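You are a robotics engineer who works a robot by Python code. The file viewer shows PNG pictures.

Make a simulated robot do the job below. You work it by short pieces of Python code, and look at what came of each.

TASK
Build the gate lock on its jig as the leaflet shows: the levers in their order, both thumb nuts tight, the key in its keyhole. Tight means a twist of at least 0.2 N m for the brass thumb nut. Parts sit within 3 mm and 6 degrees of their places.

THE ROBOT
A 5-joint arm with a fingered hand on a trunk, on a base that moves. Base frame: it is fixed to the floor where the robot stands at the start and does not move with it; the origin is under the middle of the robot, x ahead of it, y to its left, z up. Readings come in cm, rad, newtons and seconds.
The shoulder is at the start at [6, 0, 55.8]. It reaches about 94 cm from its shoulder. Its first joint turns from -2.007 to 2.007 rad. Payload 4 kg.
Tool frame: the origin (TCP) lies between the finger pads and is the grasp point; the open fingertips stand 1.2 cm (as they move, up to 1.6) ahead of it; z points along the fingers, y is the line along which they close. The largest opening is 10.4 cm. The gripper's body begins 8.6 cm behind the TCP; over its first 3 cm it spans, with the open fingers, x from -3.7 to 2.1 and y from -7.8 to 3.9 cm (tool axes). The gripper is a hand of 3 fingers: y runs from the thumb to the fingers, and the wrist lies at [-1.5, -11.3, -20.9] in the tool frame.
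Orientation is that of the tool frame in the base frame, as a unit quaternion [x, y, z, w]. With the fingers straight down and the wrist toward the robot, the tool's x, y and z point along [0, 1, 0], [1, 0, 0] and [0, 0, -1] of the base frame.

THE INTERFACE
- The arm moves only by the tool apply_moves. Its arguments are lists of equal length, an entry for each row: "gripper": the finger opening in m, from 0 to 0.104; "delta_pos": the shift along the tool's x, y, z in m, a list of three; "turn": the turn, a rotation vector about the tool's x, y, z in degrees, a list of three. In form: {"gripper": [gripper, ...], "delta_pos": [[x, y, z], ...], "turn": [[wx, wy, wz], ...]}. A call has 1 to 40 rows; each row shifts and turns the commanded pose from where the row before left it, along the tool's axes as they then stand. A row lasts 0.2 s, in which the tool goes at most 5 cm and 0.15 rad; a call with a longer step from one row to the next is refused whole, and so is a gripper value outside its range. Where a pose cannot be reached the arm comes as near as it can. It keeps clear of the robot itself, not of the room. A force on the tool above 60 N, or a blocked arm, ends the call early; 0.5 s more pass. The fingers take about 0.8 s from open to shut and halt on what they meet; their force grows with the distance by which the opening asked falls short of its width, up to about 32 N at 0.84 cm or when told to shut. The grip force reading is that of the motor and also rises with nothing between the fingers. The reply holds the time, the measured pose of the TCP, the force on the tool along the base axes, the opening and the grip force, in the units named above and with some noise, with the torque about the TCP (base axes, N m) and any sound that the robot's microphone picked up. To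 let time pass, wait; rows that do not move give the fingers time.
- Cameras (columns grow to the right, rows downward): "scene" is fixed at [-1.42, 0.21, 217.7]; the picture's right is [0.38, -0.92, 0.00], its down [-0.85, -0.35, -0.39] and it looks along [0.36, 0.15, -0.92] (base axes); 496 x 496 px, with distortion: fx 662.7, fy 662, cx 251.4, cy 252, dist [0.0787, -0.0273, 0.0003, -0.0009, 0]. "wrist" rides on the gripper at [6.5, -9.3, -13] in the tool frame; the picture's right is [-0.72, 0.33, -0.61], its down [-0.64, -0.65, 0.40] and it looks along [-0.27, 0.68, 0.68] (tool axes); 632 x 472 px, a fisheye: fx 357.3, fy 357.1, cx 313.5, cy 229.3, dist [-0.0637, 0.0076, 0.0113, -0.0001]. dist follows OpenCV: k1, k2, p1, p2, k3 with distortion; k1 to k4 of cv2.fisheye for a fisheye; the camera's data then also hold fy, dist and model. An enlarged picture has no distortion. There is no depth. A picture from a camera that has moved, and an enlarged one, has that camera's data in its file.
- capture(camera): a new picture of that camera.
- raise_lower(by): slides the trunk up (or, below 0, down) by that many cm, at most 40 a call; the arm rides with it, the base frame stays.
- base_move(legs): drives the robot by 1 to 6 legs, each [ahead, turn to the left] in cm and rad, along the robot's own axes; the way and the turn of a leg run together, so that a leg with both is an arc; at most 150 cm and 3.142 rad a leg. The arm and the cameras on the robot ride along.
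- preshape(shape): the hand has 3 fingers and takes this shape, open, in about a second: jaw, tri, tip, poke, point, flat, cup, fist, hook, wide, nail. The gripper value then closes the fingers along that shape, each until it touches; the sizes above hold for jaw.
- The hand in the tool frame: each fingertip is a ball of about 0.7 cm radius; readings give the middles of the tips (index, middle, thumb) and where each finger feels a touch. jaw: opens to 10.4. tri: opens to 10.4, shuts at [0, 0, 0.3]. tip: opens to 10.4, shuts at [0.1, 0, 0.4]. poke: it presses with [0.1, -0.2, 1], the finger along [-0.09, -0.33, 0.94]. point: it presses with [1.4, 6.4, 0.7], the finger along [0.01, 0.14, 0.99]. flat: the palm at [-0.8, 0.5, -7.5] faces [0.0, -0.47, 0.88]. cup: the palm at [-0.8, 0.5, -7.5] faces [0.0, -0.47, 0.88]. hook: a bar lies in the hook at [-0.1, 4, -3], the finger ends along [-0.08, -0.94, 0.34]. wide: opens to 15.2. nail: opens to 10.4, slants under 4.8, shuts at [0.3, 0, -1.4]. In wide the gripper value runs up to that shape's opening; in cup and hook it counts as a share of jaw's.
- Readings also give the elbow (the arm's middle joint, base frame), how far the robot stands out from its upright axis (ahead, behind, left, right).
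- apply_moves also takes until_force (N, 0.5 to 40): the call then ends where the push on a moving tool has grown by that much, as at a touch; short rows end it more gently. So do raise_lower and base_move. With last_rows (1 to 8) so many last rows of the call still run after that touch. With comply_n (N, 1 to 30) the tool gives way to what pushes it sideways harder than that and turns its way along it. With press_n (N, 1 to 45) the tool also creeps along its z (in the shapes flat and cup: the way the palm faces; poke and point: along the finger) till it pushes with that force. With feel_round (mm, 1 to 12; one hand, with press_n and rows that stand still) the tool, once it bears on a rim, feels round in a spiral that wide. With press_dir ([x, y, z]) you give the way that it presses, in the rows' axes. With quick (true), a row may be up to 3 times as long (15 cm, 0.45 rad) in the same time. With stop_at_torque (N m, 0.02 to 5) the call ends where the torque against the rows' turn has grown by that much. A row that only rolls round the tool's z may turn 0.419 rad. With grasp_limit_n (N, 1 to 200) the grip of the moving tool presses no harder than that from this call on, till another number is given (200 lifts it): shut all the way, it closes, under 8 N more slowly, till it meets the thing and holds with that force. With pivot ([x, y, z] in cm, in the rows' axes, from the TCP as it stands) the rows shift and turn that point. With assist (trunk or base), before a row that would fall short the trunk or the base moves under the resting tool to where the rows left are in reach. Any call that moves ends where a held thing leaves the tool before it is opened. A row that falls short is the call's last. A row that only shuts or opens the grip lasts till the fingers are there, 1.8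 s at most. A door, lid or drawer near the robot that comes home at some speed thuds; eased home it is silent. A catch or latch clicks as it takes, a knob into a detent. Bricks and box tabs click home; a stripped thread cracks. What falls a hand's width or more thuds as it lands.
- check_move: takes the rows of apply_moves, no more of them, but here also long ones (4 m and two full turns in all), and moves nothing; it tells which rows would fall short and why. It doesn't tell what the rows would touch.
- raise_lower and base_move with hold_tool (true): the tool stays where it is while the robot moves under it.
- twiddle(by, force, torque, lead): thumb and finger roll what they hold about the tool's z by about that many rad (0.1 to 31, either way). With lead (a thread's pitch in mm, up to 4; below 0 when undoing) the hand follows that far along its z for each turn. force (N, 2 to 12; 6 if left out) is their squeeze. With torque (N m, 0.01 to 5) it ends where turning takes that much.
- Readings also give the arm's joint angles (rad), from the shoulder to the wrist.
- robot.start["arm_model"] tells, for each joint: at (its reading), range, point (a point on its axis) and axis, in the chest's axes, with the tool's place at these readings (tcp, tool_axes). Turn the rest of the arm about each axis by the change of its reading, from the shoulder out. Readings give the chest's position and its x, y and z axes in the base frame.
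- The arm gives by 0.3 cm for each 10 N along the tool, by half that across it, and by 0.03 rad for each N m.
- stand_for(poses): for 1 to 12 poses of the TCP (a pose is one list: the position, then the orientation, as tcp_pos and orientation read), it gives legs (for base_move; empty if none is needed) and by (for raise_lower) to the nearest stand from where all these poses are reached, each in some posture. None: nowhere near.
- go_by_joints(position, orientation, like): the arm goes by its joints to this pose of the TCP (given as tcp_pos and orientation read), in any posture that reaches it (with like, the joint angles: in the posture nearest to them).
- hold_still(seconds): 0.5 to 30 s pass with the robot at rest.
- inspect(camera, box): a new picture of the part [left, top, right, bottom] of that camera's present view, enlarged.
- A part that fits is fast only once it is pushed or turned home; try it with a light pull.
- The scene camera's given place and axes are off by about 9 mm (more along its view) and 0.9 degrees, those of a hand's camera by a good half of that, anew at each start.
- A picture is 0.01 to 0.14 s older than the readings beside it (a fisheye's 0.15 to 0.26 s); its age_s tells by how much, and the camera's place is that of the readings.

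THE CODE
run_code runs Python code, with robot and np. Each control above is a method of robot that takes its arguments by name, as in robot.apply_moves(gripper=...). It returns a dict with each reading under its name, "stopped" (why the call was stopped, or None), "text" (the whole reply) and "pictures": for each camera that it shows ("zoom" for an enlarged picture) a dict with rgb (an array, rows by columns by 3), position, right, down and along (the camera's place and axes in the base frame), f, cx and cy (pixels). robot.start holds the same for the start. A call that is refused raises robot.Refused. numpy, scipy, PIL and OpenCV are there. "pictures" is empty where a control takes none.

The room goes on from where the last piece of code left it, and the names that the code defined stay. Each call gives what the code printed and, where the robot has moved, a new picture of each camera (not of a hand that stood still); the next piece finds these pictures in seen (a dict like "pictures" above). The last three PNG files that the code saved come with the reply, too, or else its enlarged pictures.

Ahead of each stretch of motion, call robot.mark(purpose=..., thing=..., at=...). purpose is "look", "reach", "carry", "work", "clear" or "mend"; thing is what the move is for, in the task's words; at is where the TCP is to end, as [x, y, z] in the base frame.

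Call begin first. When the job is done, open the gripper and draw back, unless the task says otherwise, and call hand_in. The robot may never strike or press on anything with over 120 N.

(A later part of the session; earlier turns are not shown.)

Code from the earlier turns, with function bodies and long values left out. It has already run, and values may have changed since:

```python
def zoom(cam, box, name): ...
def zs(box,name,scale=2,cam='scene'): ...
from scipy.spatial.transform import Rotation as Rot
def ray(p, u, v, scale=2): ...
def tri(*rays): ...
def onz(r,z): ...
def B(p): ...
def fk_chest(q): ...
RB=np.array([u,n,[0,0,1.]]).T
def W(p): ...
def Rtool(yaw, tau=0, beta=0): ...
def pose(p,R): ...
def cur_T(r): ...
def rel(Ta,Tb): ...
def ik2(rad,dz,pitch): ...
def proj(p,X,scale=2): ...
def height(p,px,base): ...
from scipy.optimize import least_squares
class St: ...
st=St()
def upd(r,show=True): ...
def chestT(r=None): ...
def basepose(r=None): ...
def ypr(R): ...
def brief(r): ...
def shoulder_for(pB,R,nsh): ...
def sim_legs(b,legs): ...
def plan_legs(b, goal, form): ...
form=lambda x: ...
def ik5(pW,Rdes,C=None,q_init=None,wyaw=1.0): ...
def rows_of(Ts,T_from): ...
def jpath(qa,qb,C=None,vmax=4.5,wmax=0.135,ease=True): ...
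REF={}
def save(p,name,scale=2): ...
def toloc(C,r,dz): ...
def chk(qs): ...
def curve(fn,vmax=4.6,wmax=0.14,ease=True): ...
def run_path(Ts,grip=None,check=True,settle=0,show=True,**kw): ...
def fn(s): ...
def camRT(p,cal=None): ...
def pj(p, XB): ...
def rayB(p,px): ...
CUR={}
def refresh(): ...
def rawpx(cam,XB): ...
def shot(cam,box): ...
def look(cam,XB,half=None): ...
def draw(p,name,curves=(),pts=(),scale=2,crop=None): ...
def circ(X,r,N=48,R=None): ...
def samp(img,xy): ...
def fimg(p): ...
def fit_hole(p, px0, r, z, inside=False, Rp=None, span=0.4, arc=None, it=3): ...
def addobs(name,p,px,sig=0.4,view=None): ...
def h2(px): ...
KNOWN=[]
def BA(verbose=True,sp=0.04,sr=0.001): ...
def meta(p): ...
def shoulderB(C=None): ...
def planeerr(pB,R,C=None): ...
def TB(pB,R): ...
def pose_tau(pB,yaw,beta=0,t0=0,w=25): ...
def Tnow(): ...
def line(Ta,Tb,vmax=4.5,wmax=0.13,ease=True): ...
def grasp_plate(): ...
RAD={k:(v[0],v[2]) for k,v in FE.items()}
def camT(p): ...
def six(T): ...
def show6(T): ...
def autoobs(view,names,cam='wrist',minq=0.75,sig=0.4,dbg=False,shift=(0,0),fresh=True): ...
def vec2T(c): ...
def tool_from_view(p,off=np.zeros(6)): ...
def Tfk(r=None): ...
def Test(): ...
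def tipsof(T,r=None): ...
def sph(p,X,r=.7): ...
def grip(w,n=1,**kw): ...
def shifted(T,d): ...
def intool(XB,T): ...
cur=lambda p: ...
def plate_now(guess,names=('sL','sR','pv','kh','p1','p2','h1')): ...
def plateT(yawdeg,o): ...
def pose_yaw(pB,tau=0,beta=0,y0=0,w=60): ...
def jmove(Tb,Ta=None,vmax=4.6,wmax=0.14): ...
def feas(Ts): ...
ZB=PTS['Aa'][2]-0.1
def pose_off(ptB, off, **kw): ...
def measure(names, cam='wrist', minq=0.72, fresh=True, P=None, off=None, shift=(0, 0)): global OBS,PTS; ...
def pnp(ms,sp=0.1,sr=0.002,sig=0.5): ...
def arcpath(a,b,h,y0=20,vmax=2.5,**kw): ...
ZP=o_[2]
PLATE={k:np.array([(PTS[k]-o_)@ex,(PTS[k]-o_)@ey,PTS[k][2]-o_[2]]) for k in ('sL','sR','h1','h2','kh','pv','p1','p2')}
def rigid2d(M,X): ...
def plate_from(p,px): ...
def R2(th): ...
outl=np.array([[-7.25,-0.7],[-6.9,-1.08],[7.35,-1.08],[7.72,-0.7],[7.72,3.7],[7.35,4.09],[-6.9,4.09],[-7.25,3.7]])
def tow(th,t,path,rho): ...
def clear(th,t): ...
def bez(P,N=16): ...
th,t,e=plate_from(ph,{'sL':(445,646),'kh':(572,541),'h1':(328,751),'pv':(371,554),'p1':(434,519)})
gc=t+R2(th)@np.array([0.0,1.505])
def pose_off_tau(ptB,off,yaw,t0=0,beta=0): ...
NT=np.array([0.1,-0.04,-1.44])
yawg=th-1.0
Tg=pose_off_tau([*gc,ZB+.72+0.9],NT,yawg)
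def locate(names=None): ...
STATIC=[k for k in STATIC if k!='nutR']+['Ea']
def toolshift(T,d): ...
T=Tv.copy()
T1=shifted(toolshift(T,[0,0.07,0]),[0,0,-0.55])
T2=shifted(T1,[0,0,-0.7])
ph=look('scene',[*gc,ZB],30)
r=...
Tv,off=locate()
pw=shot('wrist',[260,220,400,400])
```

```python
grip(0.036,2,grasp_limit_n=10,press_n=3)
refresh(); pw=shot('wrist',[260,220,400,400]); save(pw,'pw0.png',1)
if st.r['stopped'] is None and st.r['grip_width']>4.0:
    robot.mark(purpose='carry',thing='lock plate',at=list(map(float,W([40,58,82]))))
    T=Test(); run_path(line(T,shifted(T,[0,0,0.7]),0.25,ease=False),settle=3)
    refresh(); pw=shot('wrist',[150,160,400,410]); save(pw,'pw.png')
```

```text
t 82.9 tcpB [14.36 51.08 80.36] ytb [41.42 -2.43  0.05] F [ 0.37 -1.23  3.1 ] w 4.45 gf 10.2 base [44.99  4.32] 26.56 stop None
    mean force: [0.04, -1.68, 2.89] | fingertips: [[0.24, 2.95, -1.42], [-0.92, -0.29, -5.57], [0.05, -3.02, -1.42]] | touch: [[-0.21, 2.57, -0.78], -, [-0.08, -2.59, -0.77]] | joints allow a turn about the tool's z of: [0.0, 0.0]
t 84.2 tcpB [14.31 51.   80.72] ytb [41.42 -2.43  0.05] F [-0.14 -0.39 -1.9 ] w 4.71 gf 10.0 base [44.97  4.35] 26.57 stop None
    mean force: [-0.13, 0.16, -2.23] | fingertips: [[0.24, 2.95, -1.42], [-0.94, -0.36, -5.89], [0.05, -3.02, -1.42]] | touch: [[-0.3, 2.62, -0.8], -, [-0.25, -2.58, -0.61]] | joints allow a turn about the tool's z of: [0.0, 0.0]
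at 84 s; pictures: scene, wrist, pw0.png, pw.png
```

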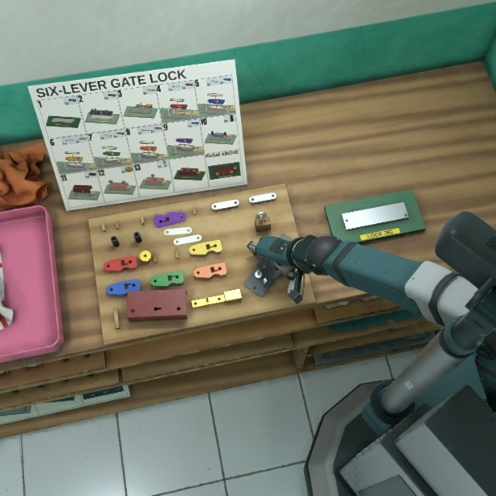

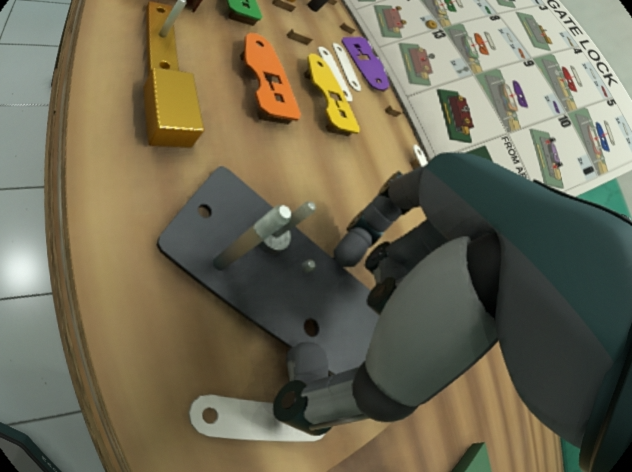

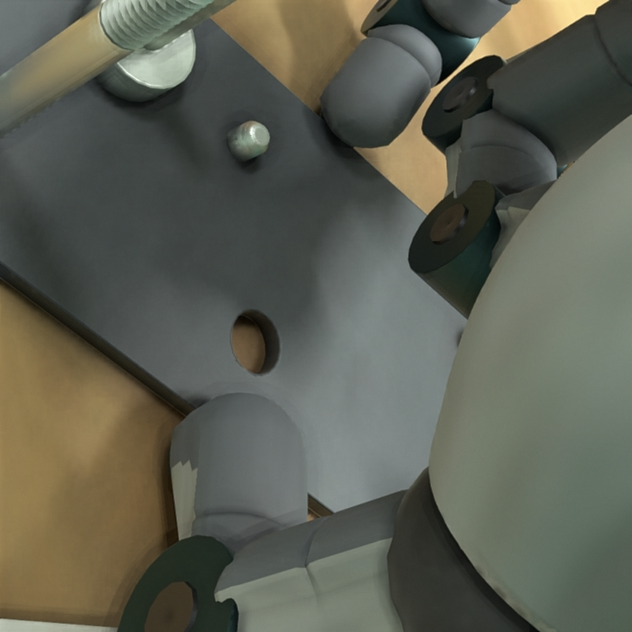

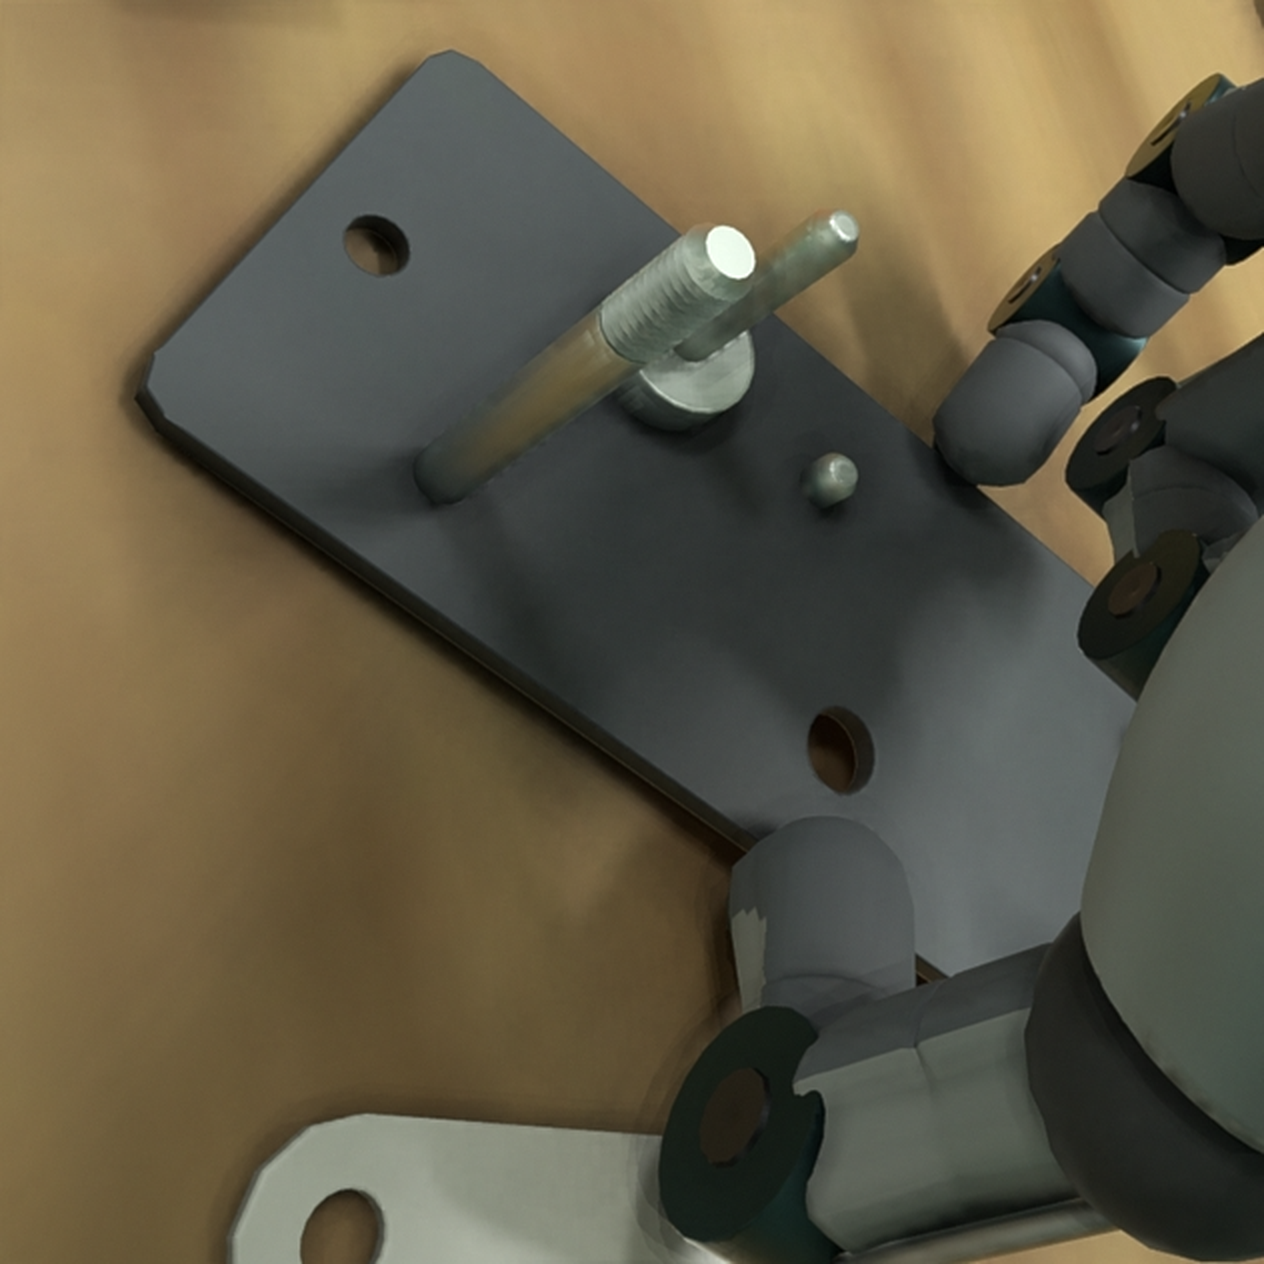

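```python
def toolT_given(p):   # tool pose that goes with this wrist picture (rigid with the camera)
    return tool_from_view(p)
def MB(T):  # base-frame pose -> bench-frame pose
    M=np.eye(4); M[:3,:3]=RB.T@T[:3,:3]; M[:3,3]=B(T[:3,3]); return M
def ap(M,X): return np.array(X)@M[:3,:3].T+M[:3,3]
def find_feat(cam,X,r,ins,Rp=None,minq=0.7,p=None,search=12):
    c=rawpx(cam,X); w,h=(496,496) if cam=='scene' else (632,472)
    if not(8<c[0]<w-8 and 8<c[1]<h-8): return None
    p=p or look(cam,X); x0=pj(p,X); best=None
    g=sorted([(dx,dy) for dx in range(-search,search+1,6) for dy in range(-search,search+1,6)],key=lambda d:np.hypot(*d))
    for d in g:
        f=fit_hole(p,x0+d,r*1.03,X[2],ins,Rp=Rp,span=0.5,it=4)
        if f is not None and 0.88<f[1]/r<1.15 and (best is None or f[3]>best[3]): best=f
        if best is not None and best[3]>0.85: break
    if best is None or best[3]<minq: return None
    return p,best[0],best[0]-x0,best[3]
def inhand(model,rads,H0,names=None,prior=(.3,.3,.3,.1,.1,.1),fresh=True,search=12,dbg=True,minq=0.7):
    # H0: part pose in the tool frame
    if fresh: refresh()
    Mt=MB(toolT_given(CUR['wrist'])); M=Mt@H0; ms=[]
    for k in names or model:
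        f=find_feat('wrist',ap(M,model[k]),*rads[k],Rp=M[:3,:3],search=search,minq=minq)
        if f: ms.append((k,f[0],f[1]))
    def f(x):
        Mx=Mt@H0@vec2T(x); return np.r_[np.ravel([(pj(p,ap(Mx,model[k]))-px)/0.7 for k,p,px in ms]),x/np.array(prior)]
    s=least_squares(f,np.zeros(6),x_scale=np.array(prior)); H=H0@vec2T(s.x)
    if dbg: print('  inhand',[m[0] for m in ms],'res',np.abs(s.fun[:-6]*.7).max().round(2),'pos',H[:3,3],'rot',np.degrees(Rot.from_matrix(np.diag([-1,1,-1])@H[:3,:3]).as_euler('xyz')))
    return H,ms
def partM(th,t,z):
    M=np.eye(4); M[:2,:2]=R2(th); M[:2,3]=t; M[2,3]=z; return M
Mt=MB(toolT_given(CUR['wrist']))
px={'h1':(376,245),'kh':(840,750),'sL':(730,252),'pv':(841,227),'p1':(841,470)}
H0=np.linalg.inv(MB(Tv))@partM(th,t,ZP)
s=least_squares(lambda x:np.ravel([pj(pw,ap(Mt@H0@vec2T(x),PLATE[k]))-h2(v) for k,v in px.items()]),np.zeros(6)); print(s.fun,s.x)
HP,ms=inhand(PLATE,RAD,H0@vec2T(s.x),list(px))
upd(robot.hold_still(seconds=2))
HP2,ms=inhand(PLATE,RAD,HP,list(px))
M=MB(Test())@HP2; print(ap(M,np.c_[outl,np.full(8,-.24)])[:,2]-ZB)
draw(CUR['scene'],'x.png',scale=1);
```

```text
[-0.74  0.18 -0.34 -1.   -0.13 -0.3   0.67  0.63  0.61  0.57] [ 0.    0.06 -0.17  0.01 -0.04  0.  ]
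  inhand ['h1', 'kh', 'sL', 'p1'] res 1.28 pos [ 0.12 -1.51 -0.75] rot [0.85 0.19 0.75]
t 86.2 tcpB [14.31 51.   80.71] ytb [41.42 -2.43  0.05] F [ 0.09  0.66 -1.9 ] w 4.4 gf 9.7 base [44.97  4.35] 26.57 stop None
    mean force: [0.07, -0.07, -2.01] | fingertips: [[0.24, 2.95, -1.42], [-0.94, -0.36, -5.89], [0.05, -3.02, -1.42]] | touch: [[-0.23, 2.62, -0.77], -, [-0.24, -2.56, -0.68]]
  inhand ['h1', 'kh', 'sL', 'p1'] res 1.44 pos [ 0.12 -1.51 -0.75] rot [0.85 0.18 0.74]
[0.04 0.05 0.62 0.64 0.7  0.69 0.12 0.1 ]
at 86 s; pictures: scene, wrist, x.png
```

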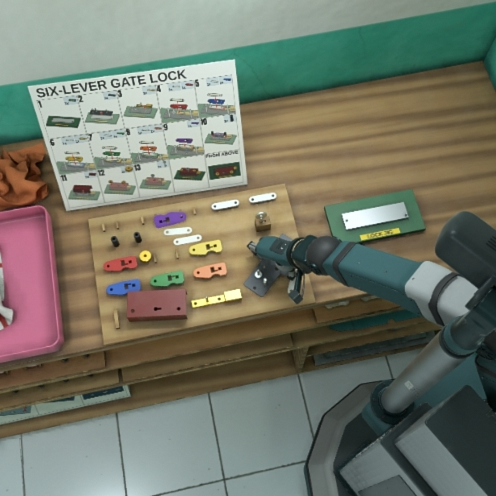

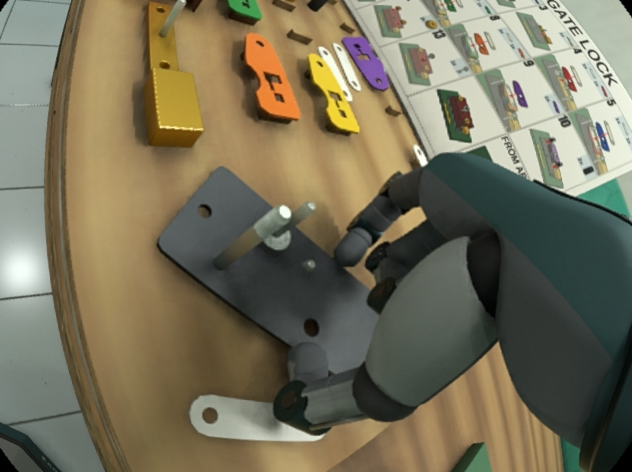

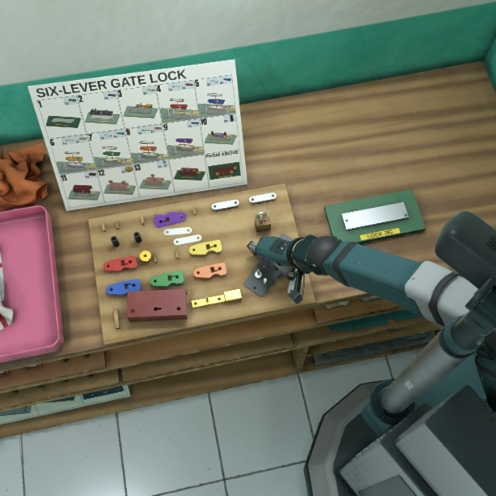

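```python
pj_=REF['jig']; v1=KNOWN[3][0]
f1=fit_hole(pj_,h2((147,493)),.14,82.7,True); f2=fit_hole(pj_,h2((851,427)),.14,82.7,True); print(f1,f2)
J1px,J2px=f1[0],f2[0]
print(tri(rayB(pj_,J1px),rayB(v1,h2((941,774)))))
L=np.linalg.norm(PLATE['h2']-PLATE['h1'])
for z in (82,82.5,83): a_,b_=onz(rayB(pj_,J1px),z),onz(rayB(pj_,J2px),z); print(z,a_,b_,np.linalg.norm(a_-b_),L)
T=Test(); run_path(line(T,shifted(T,[0,0,4.2]),0.9),settle=2)
assert st.r['stopped'] is None
HP,ms=inhand(PLATE,RAD,HP2,['h1','kh','sL','p1','pv'])
draw(CUR['scene'],'x.png',scale=1);
```

```text
(array([ 72.71, 246.56]), np.float64(0.12689669748375373), 0.00312058889438728, 0.975) (array([424.95, 213.17]), np.float64(0.1298987766346677), 0.005226102746818853, 0.95)
(array([32.99, 58.1 , 82.37]), [0.010296162941948676, 0.010296162941910764])
82 [33.09 58.26 82.  ] [46.58 56.92 82.  ] 13.56264103888717 13.46399723069077
82.5 [32.96 58.04 82.5 ] [46.41 56.71 82.5 ] 13.512597609967628 13.46399723069077
83 [32.83 57.82 83.  ] [46.23 56.49 83.  ] 13.462554181048061 13.46399723069077
t 87.9 tcpB [14.28 51.01 85.12] ytb [41.42 -2.43  0.05] F [ 0.79  0.79 -2.1 ] w 4.4 gf 10.4 base [44.97  4.36] 26.57 stop None
    mean force: [0.23, -0.1, -2.17] | fingertips: [[0.24, 2.95, -1.42], [-0.94, -0.36, -5.89], [0.18, -3.17, -1.39]] | touch: [[-0.42, 2.57, -0.69], -, [-0.06, -2.58, -0.66]] | joints allow a turn about the tool's z of: [0.0, 0.0]
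Traceback (most recent call last):
  File "code51", line 9, in <module>
    HP,ms=inhand(PLATE,RAD,HP2,['h1','kh','sL','p1','pv'])
          ~~~~~~^^^^^^^^^^^^^^^^^^^^^^^^^^^^^^^^^^^^^^^^^^
  File "code50", line 27, in inhand
    if dbg: print('  inhand',[m[0] for m in ms],'res',np.abs(s.fun[:-6]*.7).max().round(2),'pos',H[:3,3],'rot',np.degrees(Rot.from_matrix(np.diag([-1,1,-1])@H[:3,:3]).as_euler('xyz')))
                                                      ~~~~~~~~~~~~~~~~~~~~~~~~~^^
ValueError: zero-size array to reduction operation maximum which has no identity
at 88 s; pictures: scene, wrist, 454_zoom.png, 455_zoom.png, 456_zoom.png
```

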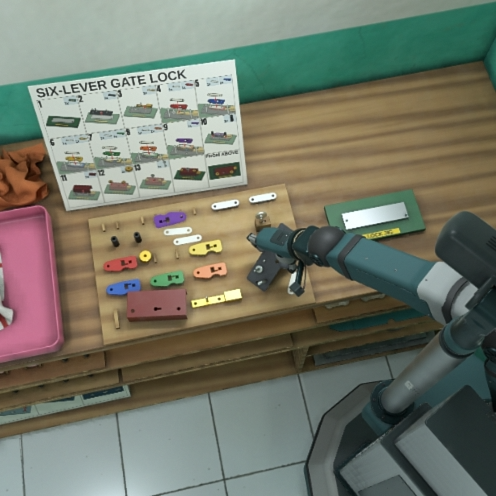

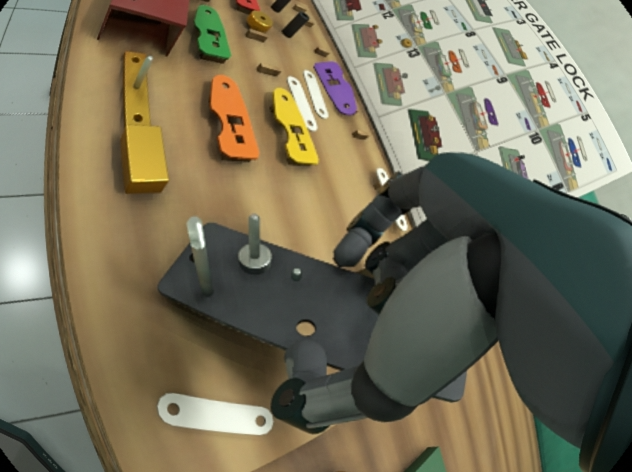

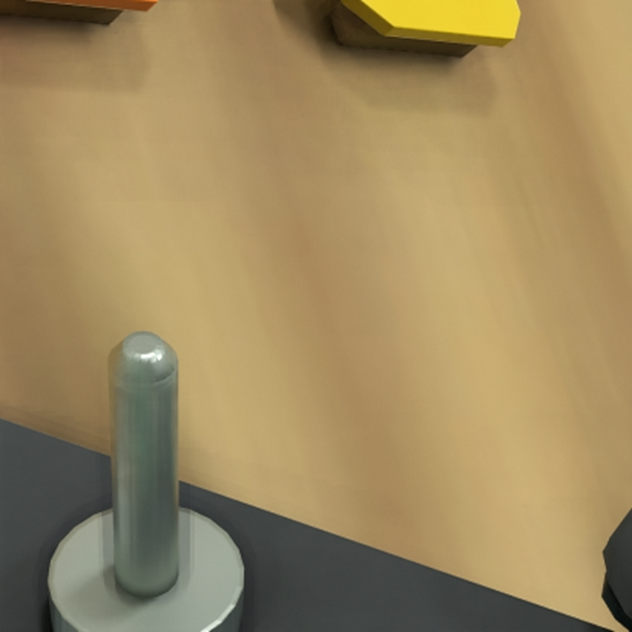

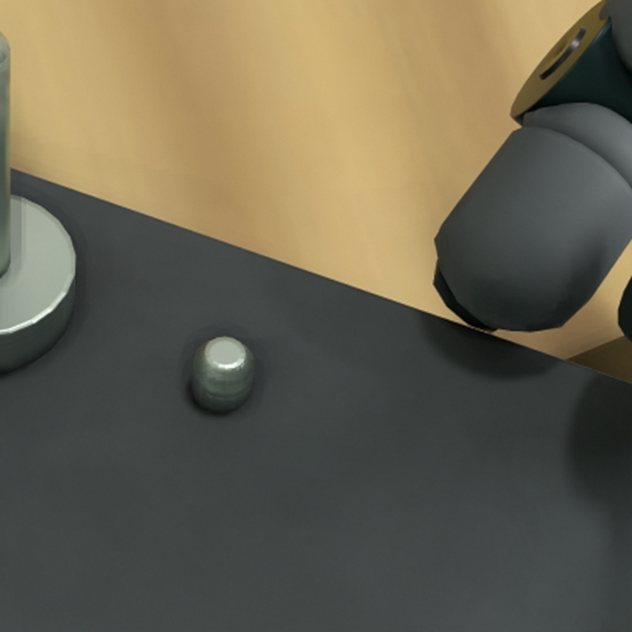

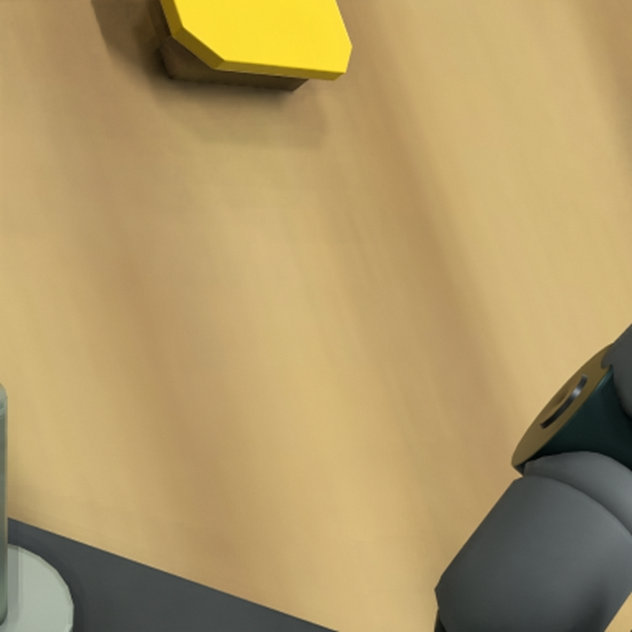

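```python
robot.mark(purpose='mend',thing='lock plate',at=list(map(float,W([13.9,50.7,80.2]))))
T=Test(); T1=shifted(T,[0,0,-4.3]); T2=shifted(T1,[0,0,-0.8])
run_path(line(T,T1,0.6))
T=Test(); run_path(line(T,shifted(T,[0,0,-0.9]),0.1,ease=False),until_force=3.5,check=False)
upd(robot.hold_still(seconds=0.5))
HP,ms=inhand(PLATE,RAD,HP2,['h1','kh','sL','p1','pv'],search=24)
Tv,off=locate(); M=MB(Tv)@HP; print(M[:3,3],np.degrees(Rot.from_matrix(M[:3,:3]).as_euler('xyz')))
pw=shot('wrist',[150,160,400,410]); save(pw,'pw.png')
```

```text
t 90.3 tcpB [14.22 51.12 81.04] ytb [41.42 -2.43  0.05] F [ 0.53 -0.12  0.4 ] w 3.1 gf 9.2 base [44.97  4.35] 26.57 stop stopped in row 9: the held thing left the tool; the commanded pose is now the measured one
    fingertips: [[0.23, 2.04, -1.47], [-0.82, -0.27, -5.01], [0.16, -2.25, -1.67]] | joints allow a turn about the tool's z of: [0.0, 0.0] | stopped in row 9: the held thing left the tool; the commanded pose is now the measured one
t 93.0 tcpB [14.27 51.06 80.52] ytb [41.43 -2.42 -0.07] F [ 1.13 -0.65  1.6 ] w 3.6 gf 0.1 base [44.98  4.33] 26.57 stop stopped in row 10: the force on the tool changed by as much as was asked; the commanded pose now lies on the row's line, as far along as the tool got
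    fingertips: [[0.23, 2.48, -1.38], [-0.72, -0.38, -4.88], [0.22, -2.57, -1.47]] | touch: [[0.54, 2.06, -0.65], -, -] | joints allow a turn about the tool's z of: [0.0, 0.0] | stopped in row 10: the force on the tool changed by as much as was asked; the commanded pose now lies on the row's line, as far along as the tool got
t 93.5 tcpB [14.27 51.05 80.54] ytb [41.43 -2.42 -0.07] F [ 0.52 -0.48  2.3 ] w 3.6 gf 0.2 base [44.99  4.32] 26.57 stop None
    mean force: [-0.05, -0.71, 2.45] | fingertips: [[0.23, 2.48, -1.38], [-0.72, -0.38, -4.88], [0.22, -2.57, -1.47]] | touch: [[0.52, 2.06, -0.64], -, -]
  inhand ['h1', 'kh', 'p1', 'pv'] res 5.56 pos [ 0.03 -1.07 -0.43] rot [5.63 2.3  2.56]
  loc 7 res 0.28 vision [14.22 50.97 80.56 41.55 -2.47 -0.17] est [14.24 51.   80.51 41.45 -2.5  -0.15]
[14.89 50.14 80.99] [ 5.69 -0.17 44.11]
at 93 s; pictures: scene, wrist, pw.png
```

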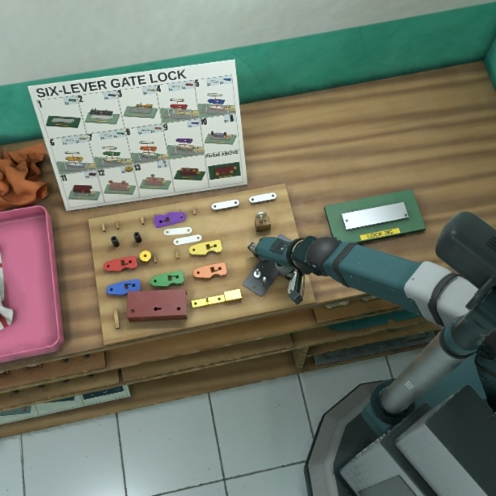

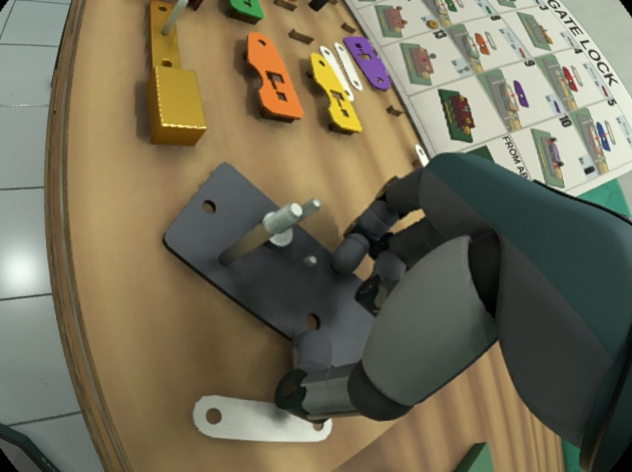

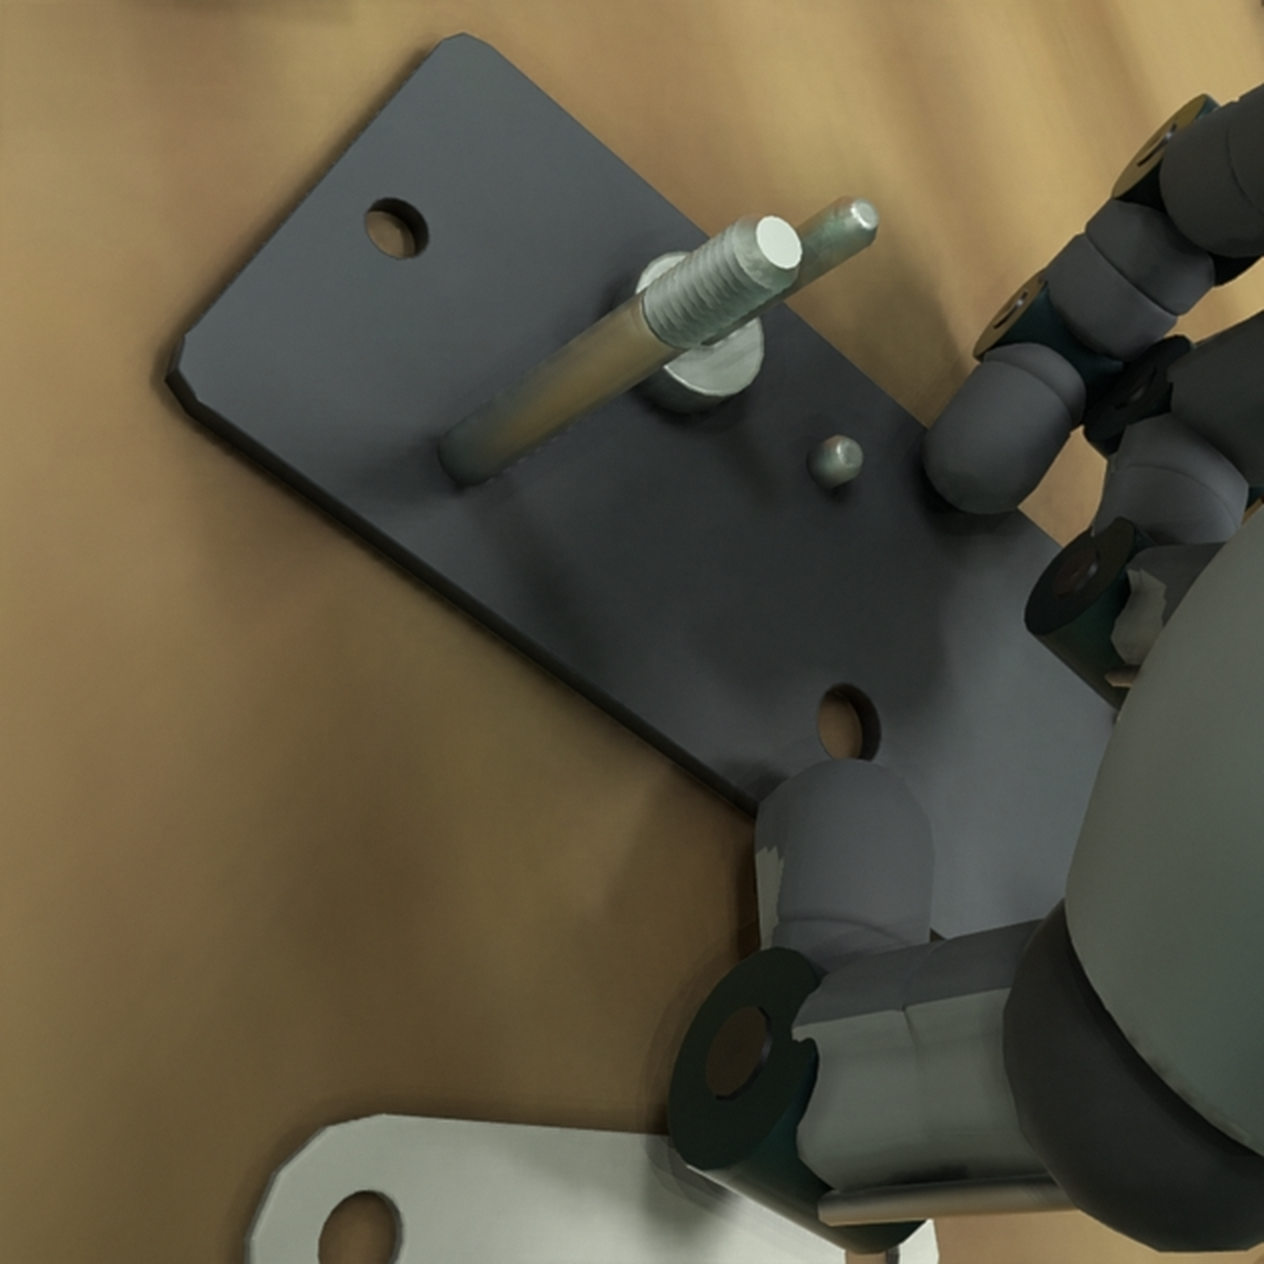

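```python
run_path([Tv,shifted(Tv,[0,0,0.25]),shifted(Tv,[0,0,0.5])],0.036,check=False)
grip(0.048,2,grasp_limit_n=200)
def plate_scene(th,t,names=('sL','sR','pv','kh','p1','p2','h1','h2'),z=None):
    z=ZP if z is None else z
    M=partM(th,t,z); X={}; p=look('scene',ap(M,[-2,1.3,1]),42)
    for k in names:
        f=find_feat('scene',ap(M,PLATE[k]),*RAD[k],p=p,search=6)
        if f: X[k]=onz(rayB(p,f[1]),z+PLATE[k][2])
    print(list(X)); return rigid2d(PLATE,X)
Tv,off=locate()
th,t,e=plate_scene(th,t,('sL','pv','p1','h1')); print(th,t,e)
HP,ms=inhand(PLATE,RAD,np.linalg.inv(MB(Tv))@partM(th,t,ZP),['h1','kh','sL','p1','pv'],prior=(.1,.1,.1,.003,.003,.01))
print((np.linalg.inv(MB(Tv))@partM(th,t,ZP))[:3,3])
draw(CUR['scene'],'x.png',scale=1);
```

```text
t 94.2 tcpB [14.35 51.24 80.86] ytb [41.42 -2.43  0.05] F [ 0.14  0.03 -0.7 ] w 3.6 gf 0.0 base [44.98  4.34] 26.57 stop None
    fingertips: [[0.01, 2.51, -1.28], [-0.72, -0.38, -4.88], [0.22, -2.57, -1.47]] | joints allow a turn about the tool's z of: [0.0, 0.0]
t 95.2 tcpB [14.34 51.24 80.86] ytb [41.42 -2.43  0.05] F [0.25 0.19 0.3 ] w 4.87 gf 0.1 base [44.98  4.34] 26.57 stop None
    mean force: [0.04, 0.15, 0.21] | fingertips: [[0.12, 3.16, -1.38], [-0.72, -0.38, -4.88], [0.09, -3.21, -1.4]] | joints allow a turn about the tool's z of: [0.0, 0.0]
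  loc 6 res 0.28 vision [14.32 51.05 80.95 41.53 -2.49 -0.07] est [14.31 51.09 80.9  41.44 -2.52 -0.03]
['sL', 'h1']
43.88658457405885 [14.9  50.09] 0.00452353672166339
  inhand ['h1', 'kh', 'sL', 'p1', 'pv'] res 3.84 pos [ 0.2  -1.14 -0.25] rot [0.17 2.42 2.19]
[ 0.19 -1.1  -0.2 ]
at 95 s; pictures: scene, wrist, x.png
```

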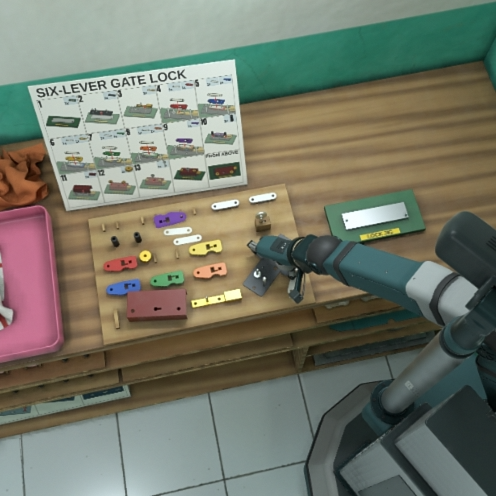

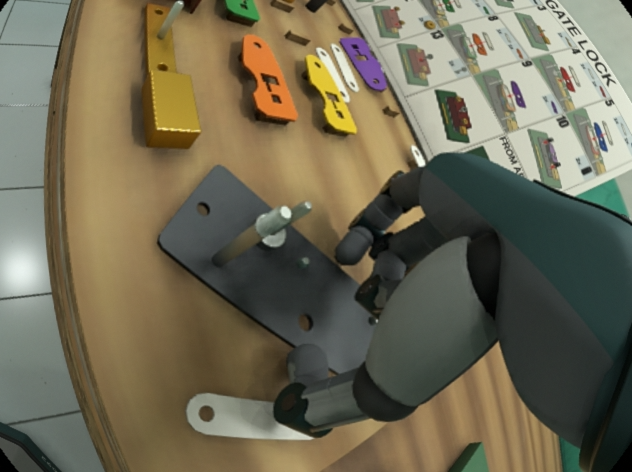

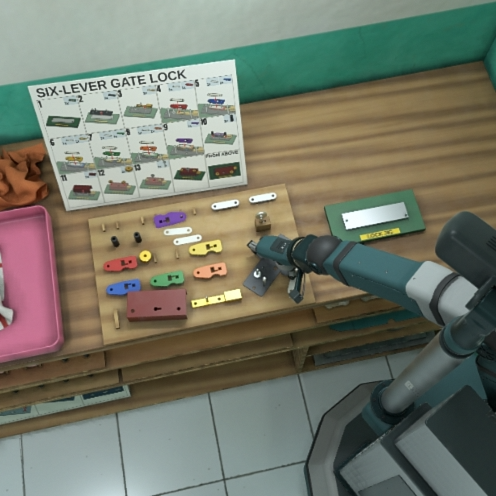

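```python
pt=np.r_[t+R2(th)@np.array([0.0,1.515]),ZP]
Tg=pose_off_tau(pt,[-0.42,0.0,-0.84],th-1.0); print(show6(Tg))
Ta=shifted(Tg,[0,0,0.55])
run_path(line(Tv,Ta,0.3,ease=False),settle=2)
Tv,off=locate()
HP,ms=inhand(PLATE,RAD,np.linalg.inv(MB(Tv))@partM(th,t,ZP),['h1','kh','sL','p1'],prior=(.1,.1,.1,.003,.003,.01),fresh=False)
print((np.linalg.inv(MB(Tv))@partM(th,t,ZP))[:3,3], ap(HP,[0,1.505,0]))
draw(CUR['scene'],'x.png',scale=1);
```

```text
[13.57 50.93 80.28 42.89 -3.12  0.  ]
t 96.3 tcpB [13.71 50.87 80.78] ytb [42.69 -2.89  0.02] F [0.31 0.27 0.4 ] w 4.87 gf 0.1 base [44.97  4.35] 26.57 stop None
    mean force: [-0.12, 0.02, -0.14] | fingertips: [[0.12, 3.16, -1.38], [-0.72, -0.38, -4.88], [0.09, -3.21, -1.4]] | joints allow a turn about the tool's z of: [0.0, 0.0]
  loc 7 res 1.27 vision [13.61 50.91 80.82 42.82 -3.03 -0.08] est [13.59 50.86 80.79 42.77 -3.    0.12]
  inhand ['h1', 'kh', 'sL', 'p1'] res 1.96 pos [-0.4  -1.52 -0.33] rot [0.13 2.95 0.68]
[-0.4  -1.47 -0.3 ] [-0.38 -0.01 -0.33]
at 96 s; pictures: scene, wrist, x.png
```

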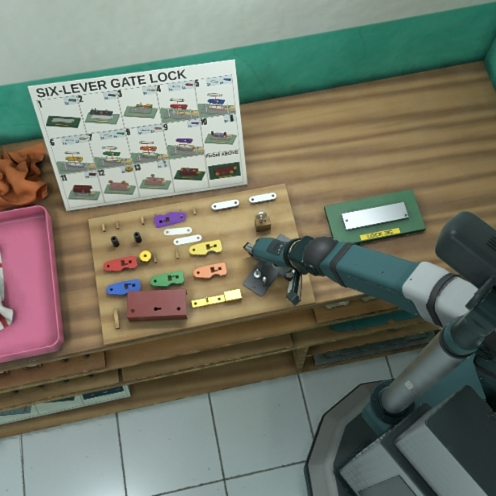

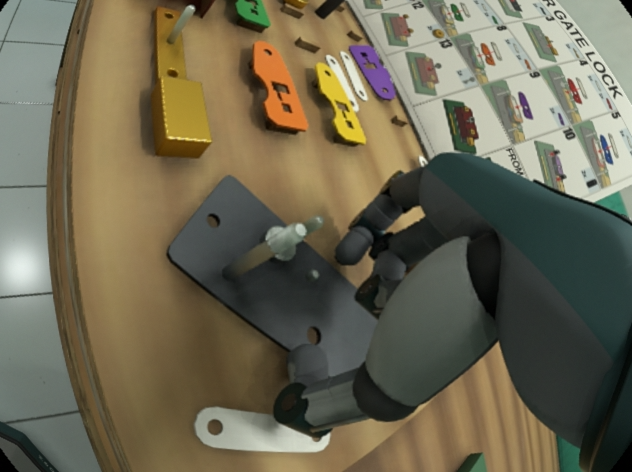

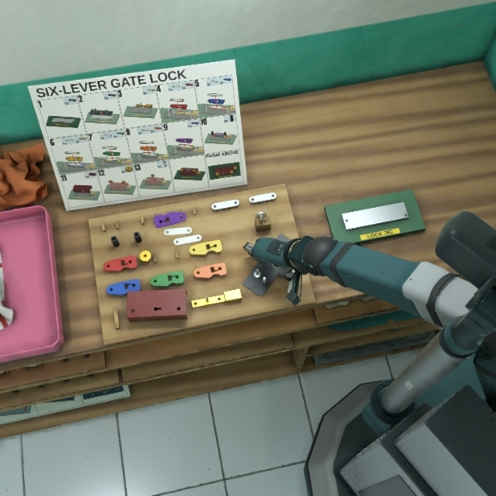

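```python
r=robot.apply_moves(gripper=[0.048]*8,delta_pos=[[0,0,0]]*8,turn=[[0,0,0]]*8,press_n=6); upd(r)
Tv,off=locate()
HP,ms=inhand(PLATE,RAD,np.linalg.inv(MB(Tv))@partM(th,t,ZP),['h1','kh','sL','p1'],prior=(.1,.1,.1,.003,.003,.01),fresh=False)
pw=shot('wrist',[260,220,400,400]); save(pw,'pw.png')
```

```text
t 98.2 tcpB [13.53 50.97 80.22] ytb [42.69 -2.87 -0.09] F [ 1.34 -1.4   6.7 ] w 4.77 gf 0.1 base [45.01  4.31] 26.56 stop None
    mean force: [-0.09, -0.99, 4.08] | fingertips: [[0.12, 3.16, -1.38], [-0.72, -0.38, -4.88], [0.19, -3.04, -1.37]] | touch: [[0.35, 2.78, -0.58], -, [-0.1, -2.59, -0.73]] | joints allow a turn about the tool's z of: [0.0, 0.0]
  loc 6 res 0.95 vision [13.58 50.91 80.29 42.86 -3.   -0.1 ] est [13.55 50.92 80.24 42.76 -3.02 -0.15]
  inhand ['h1', 'kh', 'sL', 'p1'] res 1.94 pos [-0.44 -1.48 -0.86] rot [0.11 2.96 0.65]
at 98 s; pictures: scene, wrist, pw.png
```

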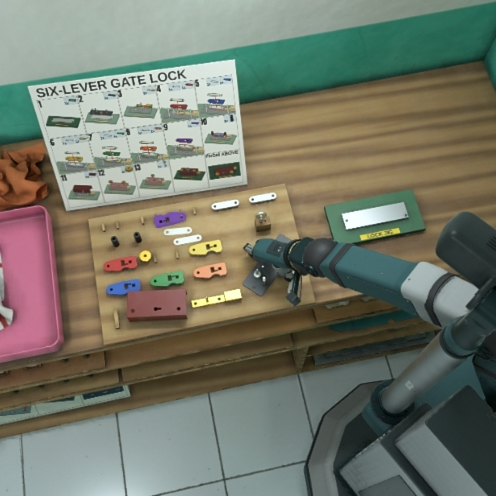

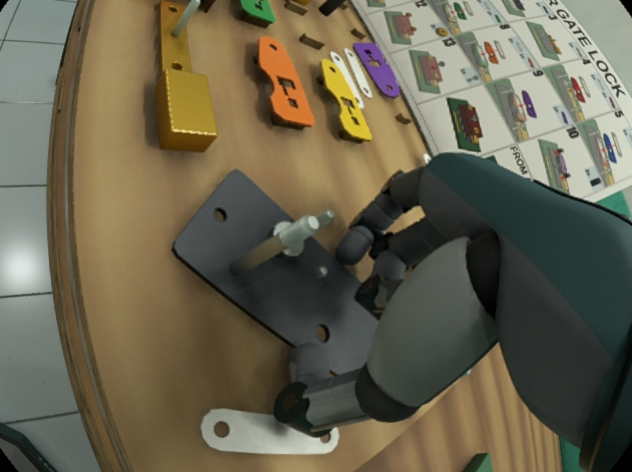

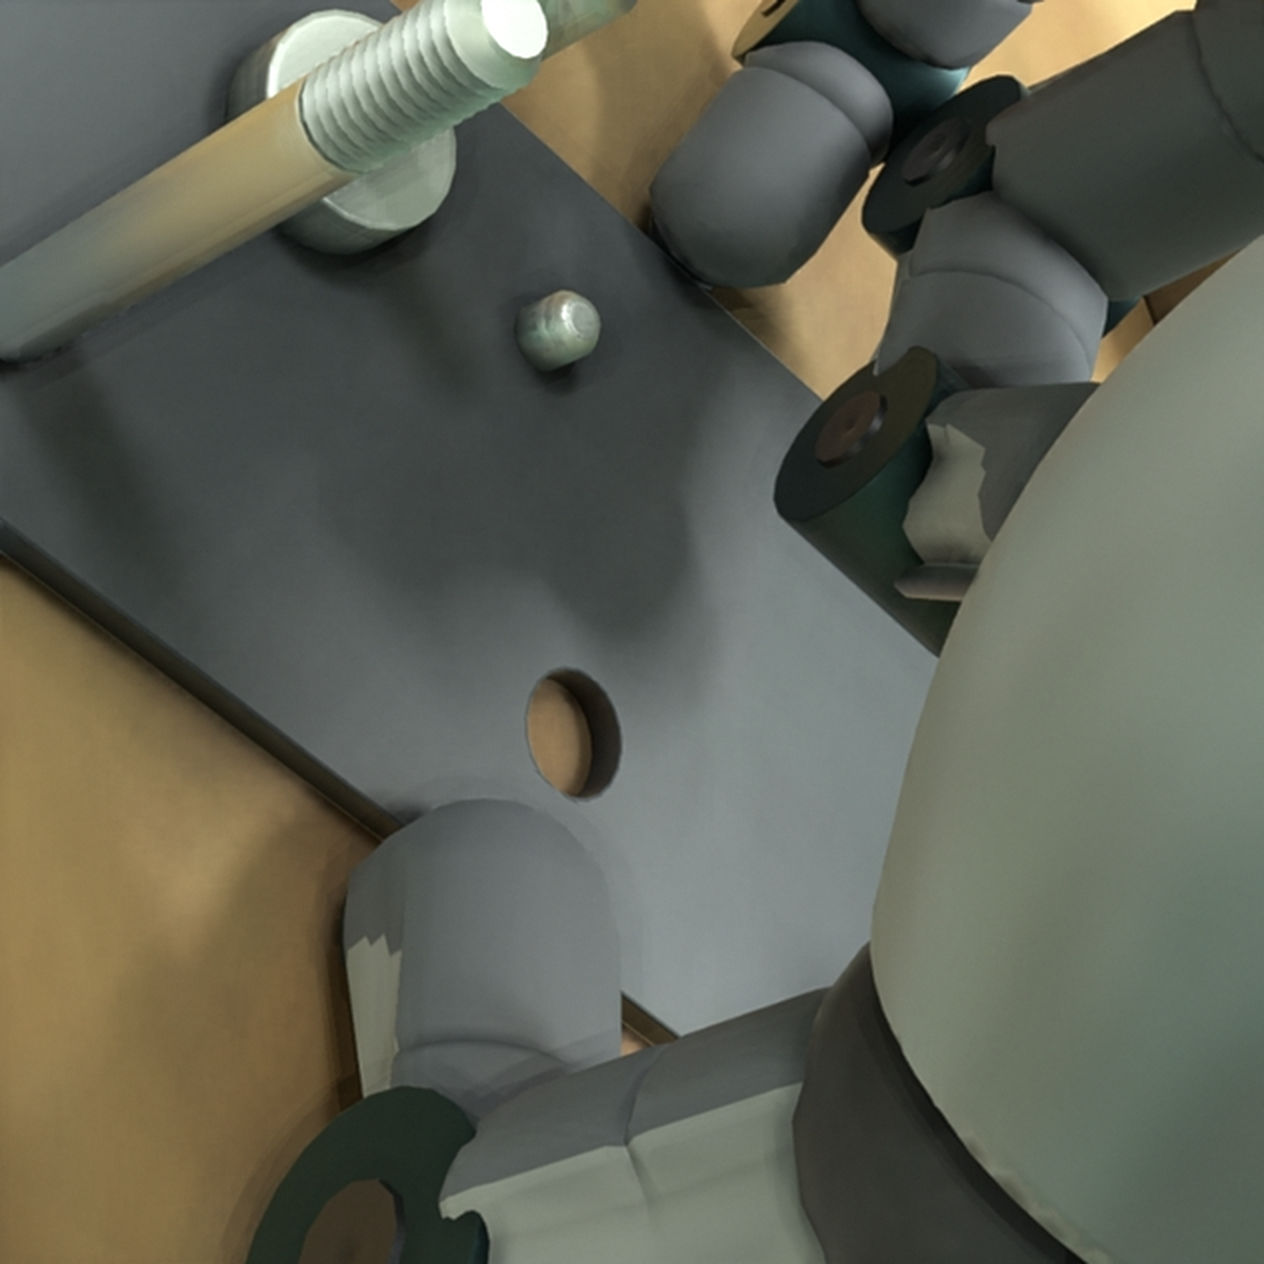

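```python
grip(0.036,2,grasp_limit_n=18,press_n=6)
HP,ms=inhand(PLATE,RAD,HP,['h1','kh','sL','p1'],search=18)
if st.r['stopped'] is None and st.r['grip_width']>4.0:
    robot.mark(purpose='carry',thing='lock plate',at=list(map(float,W([40,58,82]))))
    T=Test(); run_path(line(T,shifted(T,[0,0,1.2]),0.25,ease=False),settle=3)
    refresh(); pw=shot('wrist',[150,160,400,410]); save(pw,'pw.png')
    HP,ms=inhand(PLATE,RAD,HP,['h1','kh','sL','p1'],search=30)
    M=MB(Test())@HP; print(ap(M,np.c_[outl,np.full(8,-.3)])[:,2]-(ZP-.3))
    save(pw,'pw.png')
```

```text
t 99.0 tcpB [13.56 50.93 80.21] ytb [42.69 -2.89  0.02] F [ 0.97 -2.12  5.2 ] w 4.56 gf 5.5 base [45.02  4.31] 26.57 stop None
    mean force: [-0.09, -0.82, 5.25] | fingertips: [[0.12, 3.16, -1.38], [-0.78, -0.21, -4.9], [0.11, -3.01, -1.46]] | touch: [[-0.1, 2.68, -0.78], -, [-0.18, -2.45, -0.82]] | joints allow a turn about the tool's z of: [0.0, 0.0]
  inhand ['h1', 'kh', 'sL', 'p1'] res 1.89 pos [-0.43 -1.51 -0.86] rot [0.13 2.98 0.72]
t 101.1 tcpB [13.46 50.92 81.25] ytb [42.69 -2.9   0.13] F [-0.22  0.39 -3.1 ] w 4.62 gf 18.2 base [44.97  4.35] 26.57 stop None
    mean force: [0.03, -0.19, -2.08] | fingertips: [[0.15, 3.0, -1.36], [-0.76, -0.28, -5.76], [0.23, -3.04, -1.39]] | touch: [[-0.25, 2.7, -0.75], -, [-0.21, -2.51, -0.53]] | joints allow a turn about the tool's z of: [0.0, 0.0]
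  inhand ['h1', 'kh', 'sL', 'p1'] res 0.89 pos [-0.39 -1.41 -0.66] rot [0.78 2.63 0.07]
[0.66 0.66 0.74 0.75 0.81 0.81 0.73 0.72]
at 101 s; pictures: scene, wrist, pw.png
```

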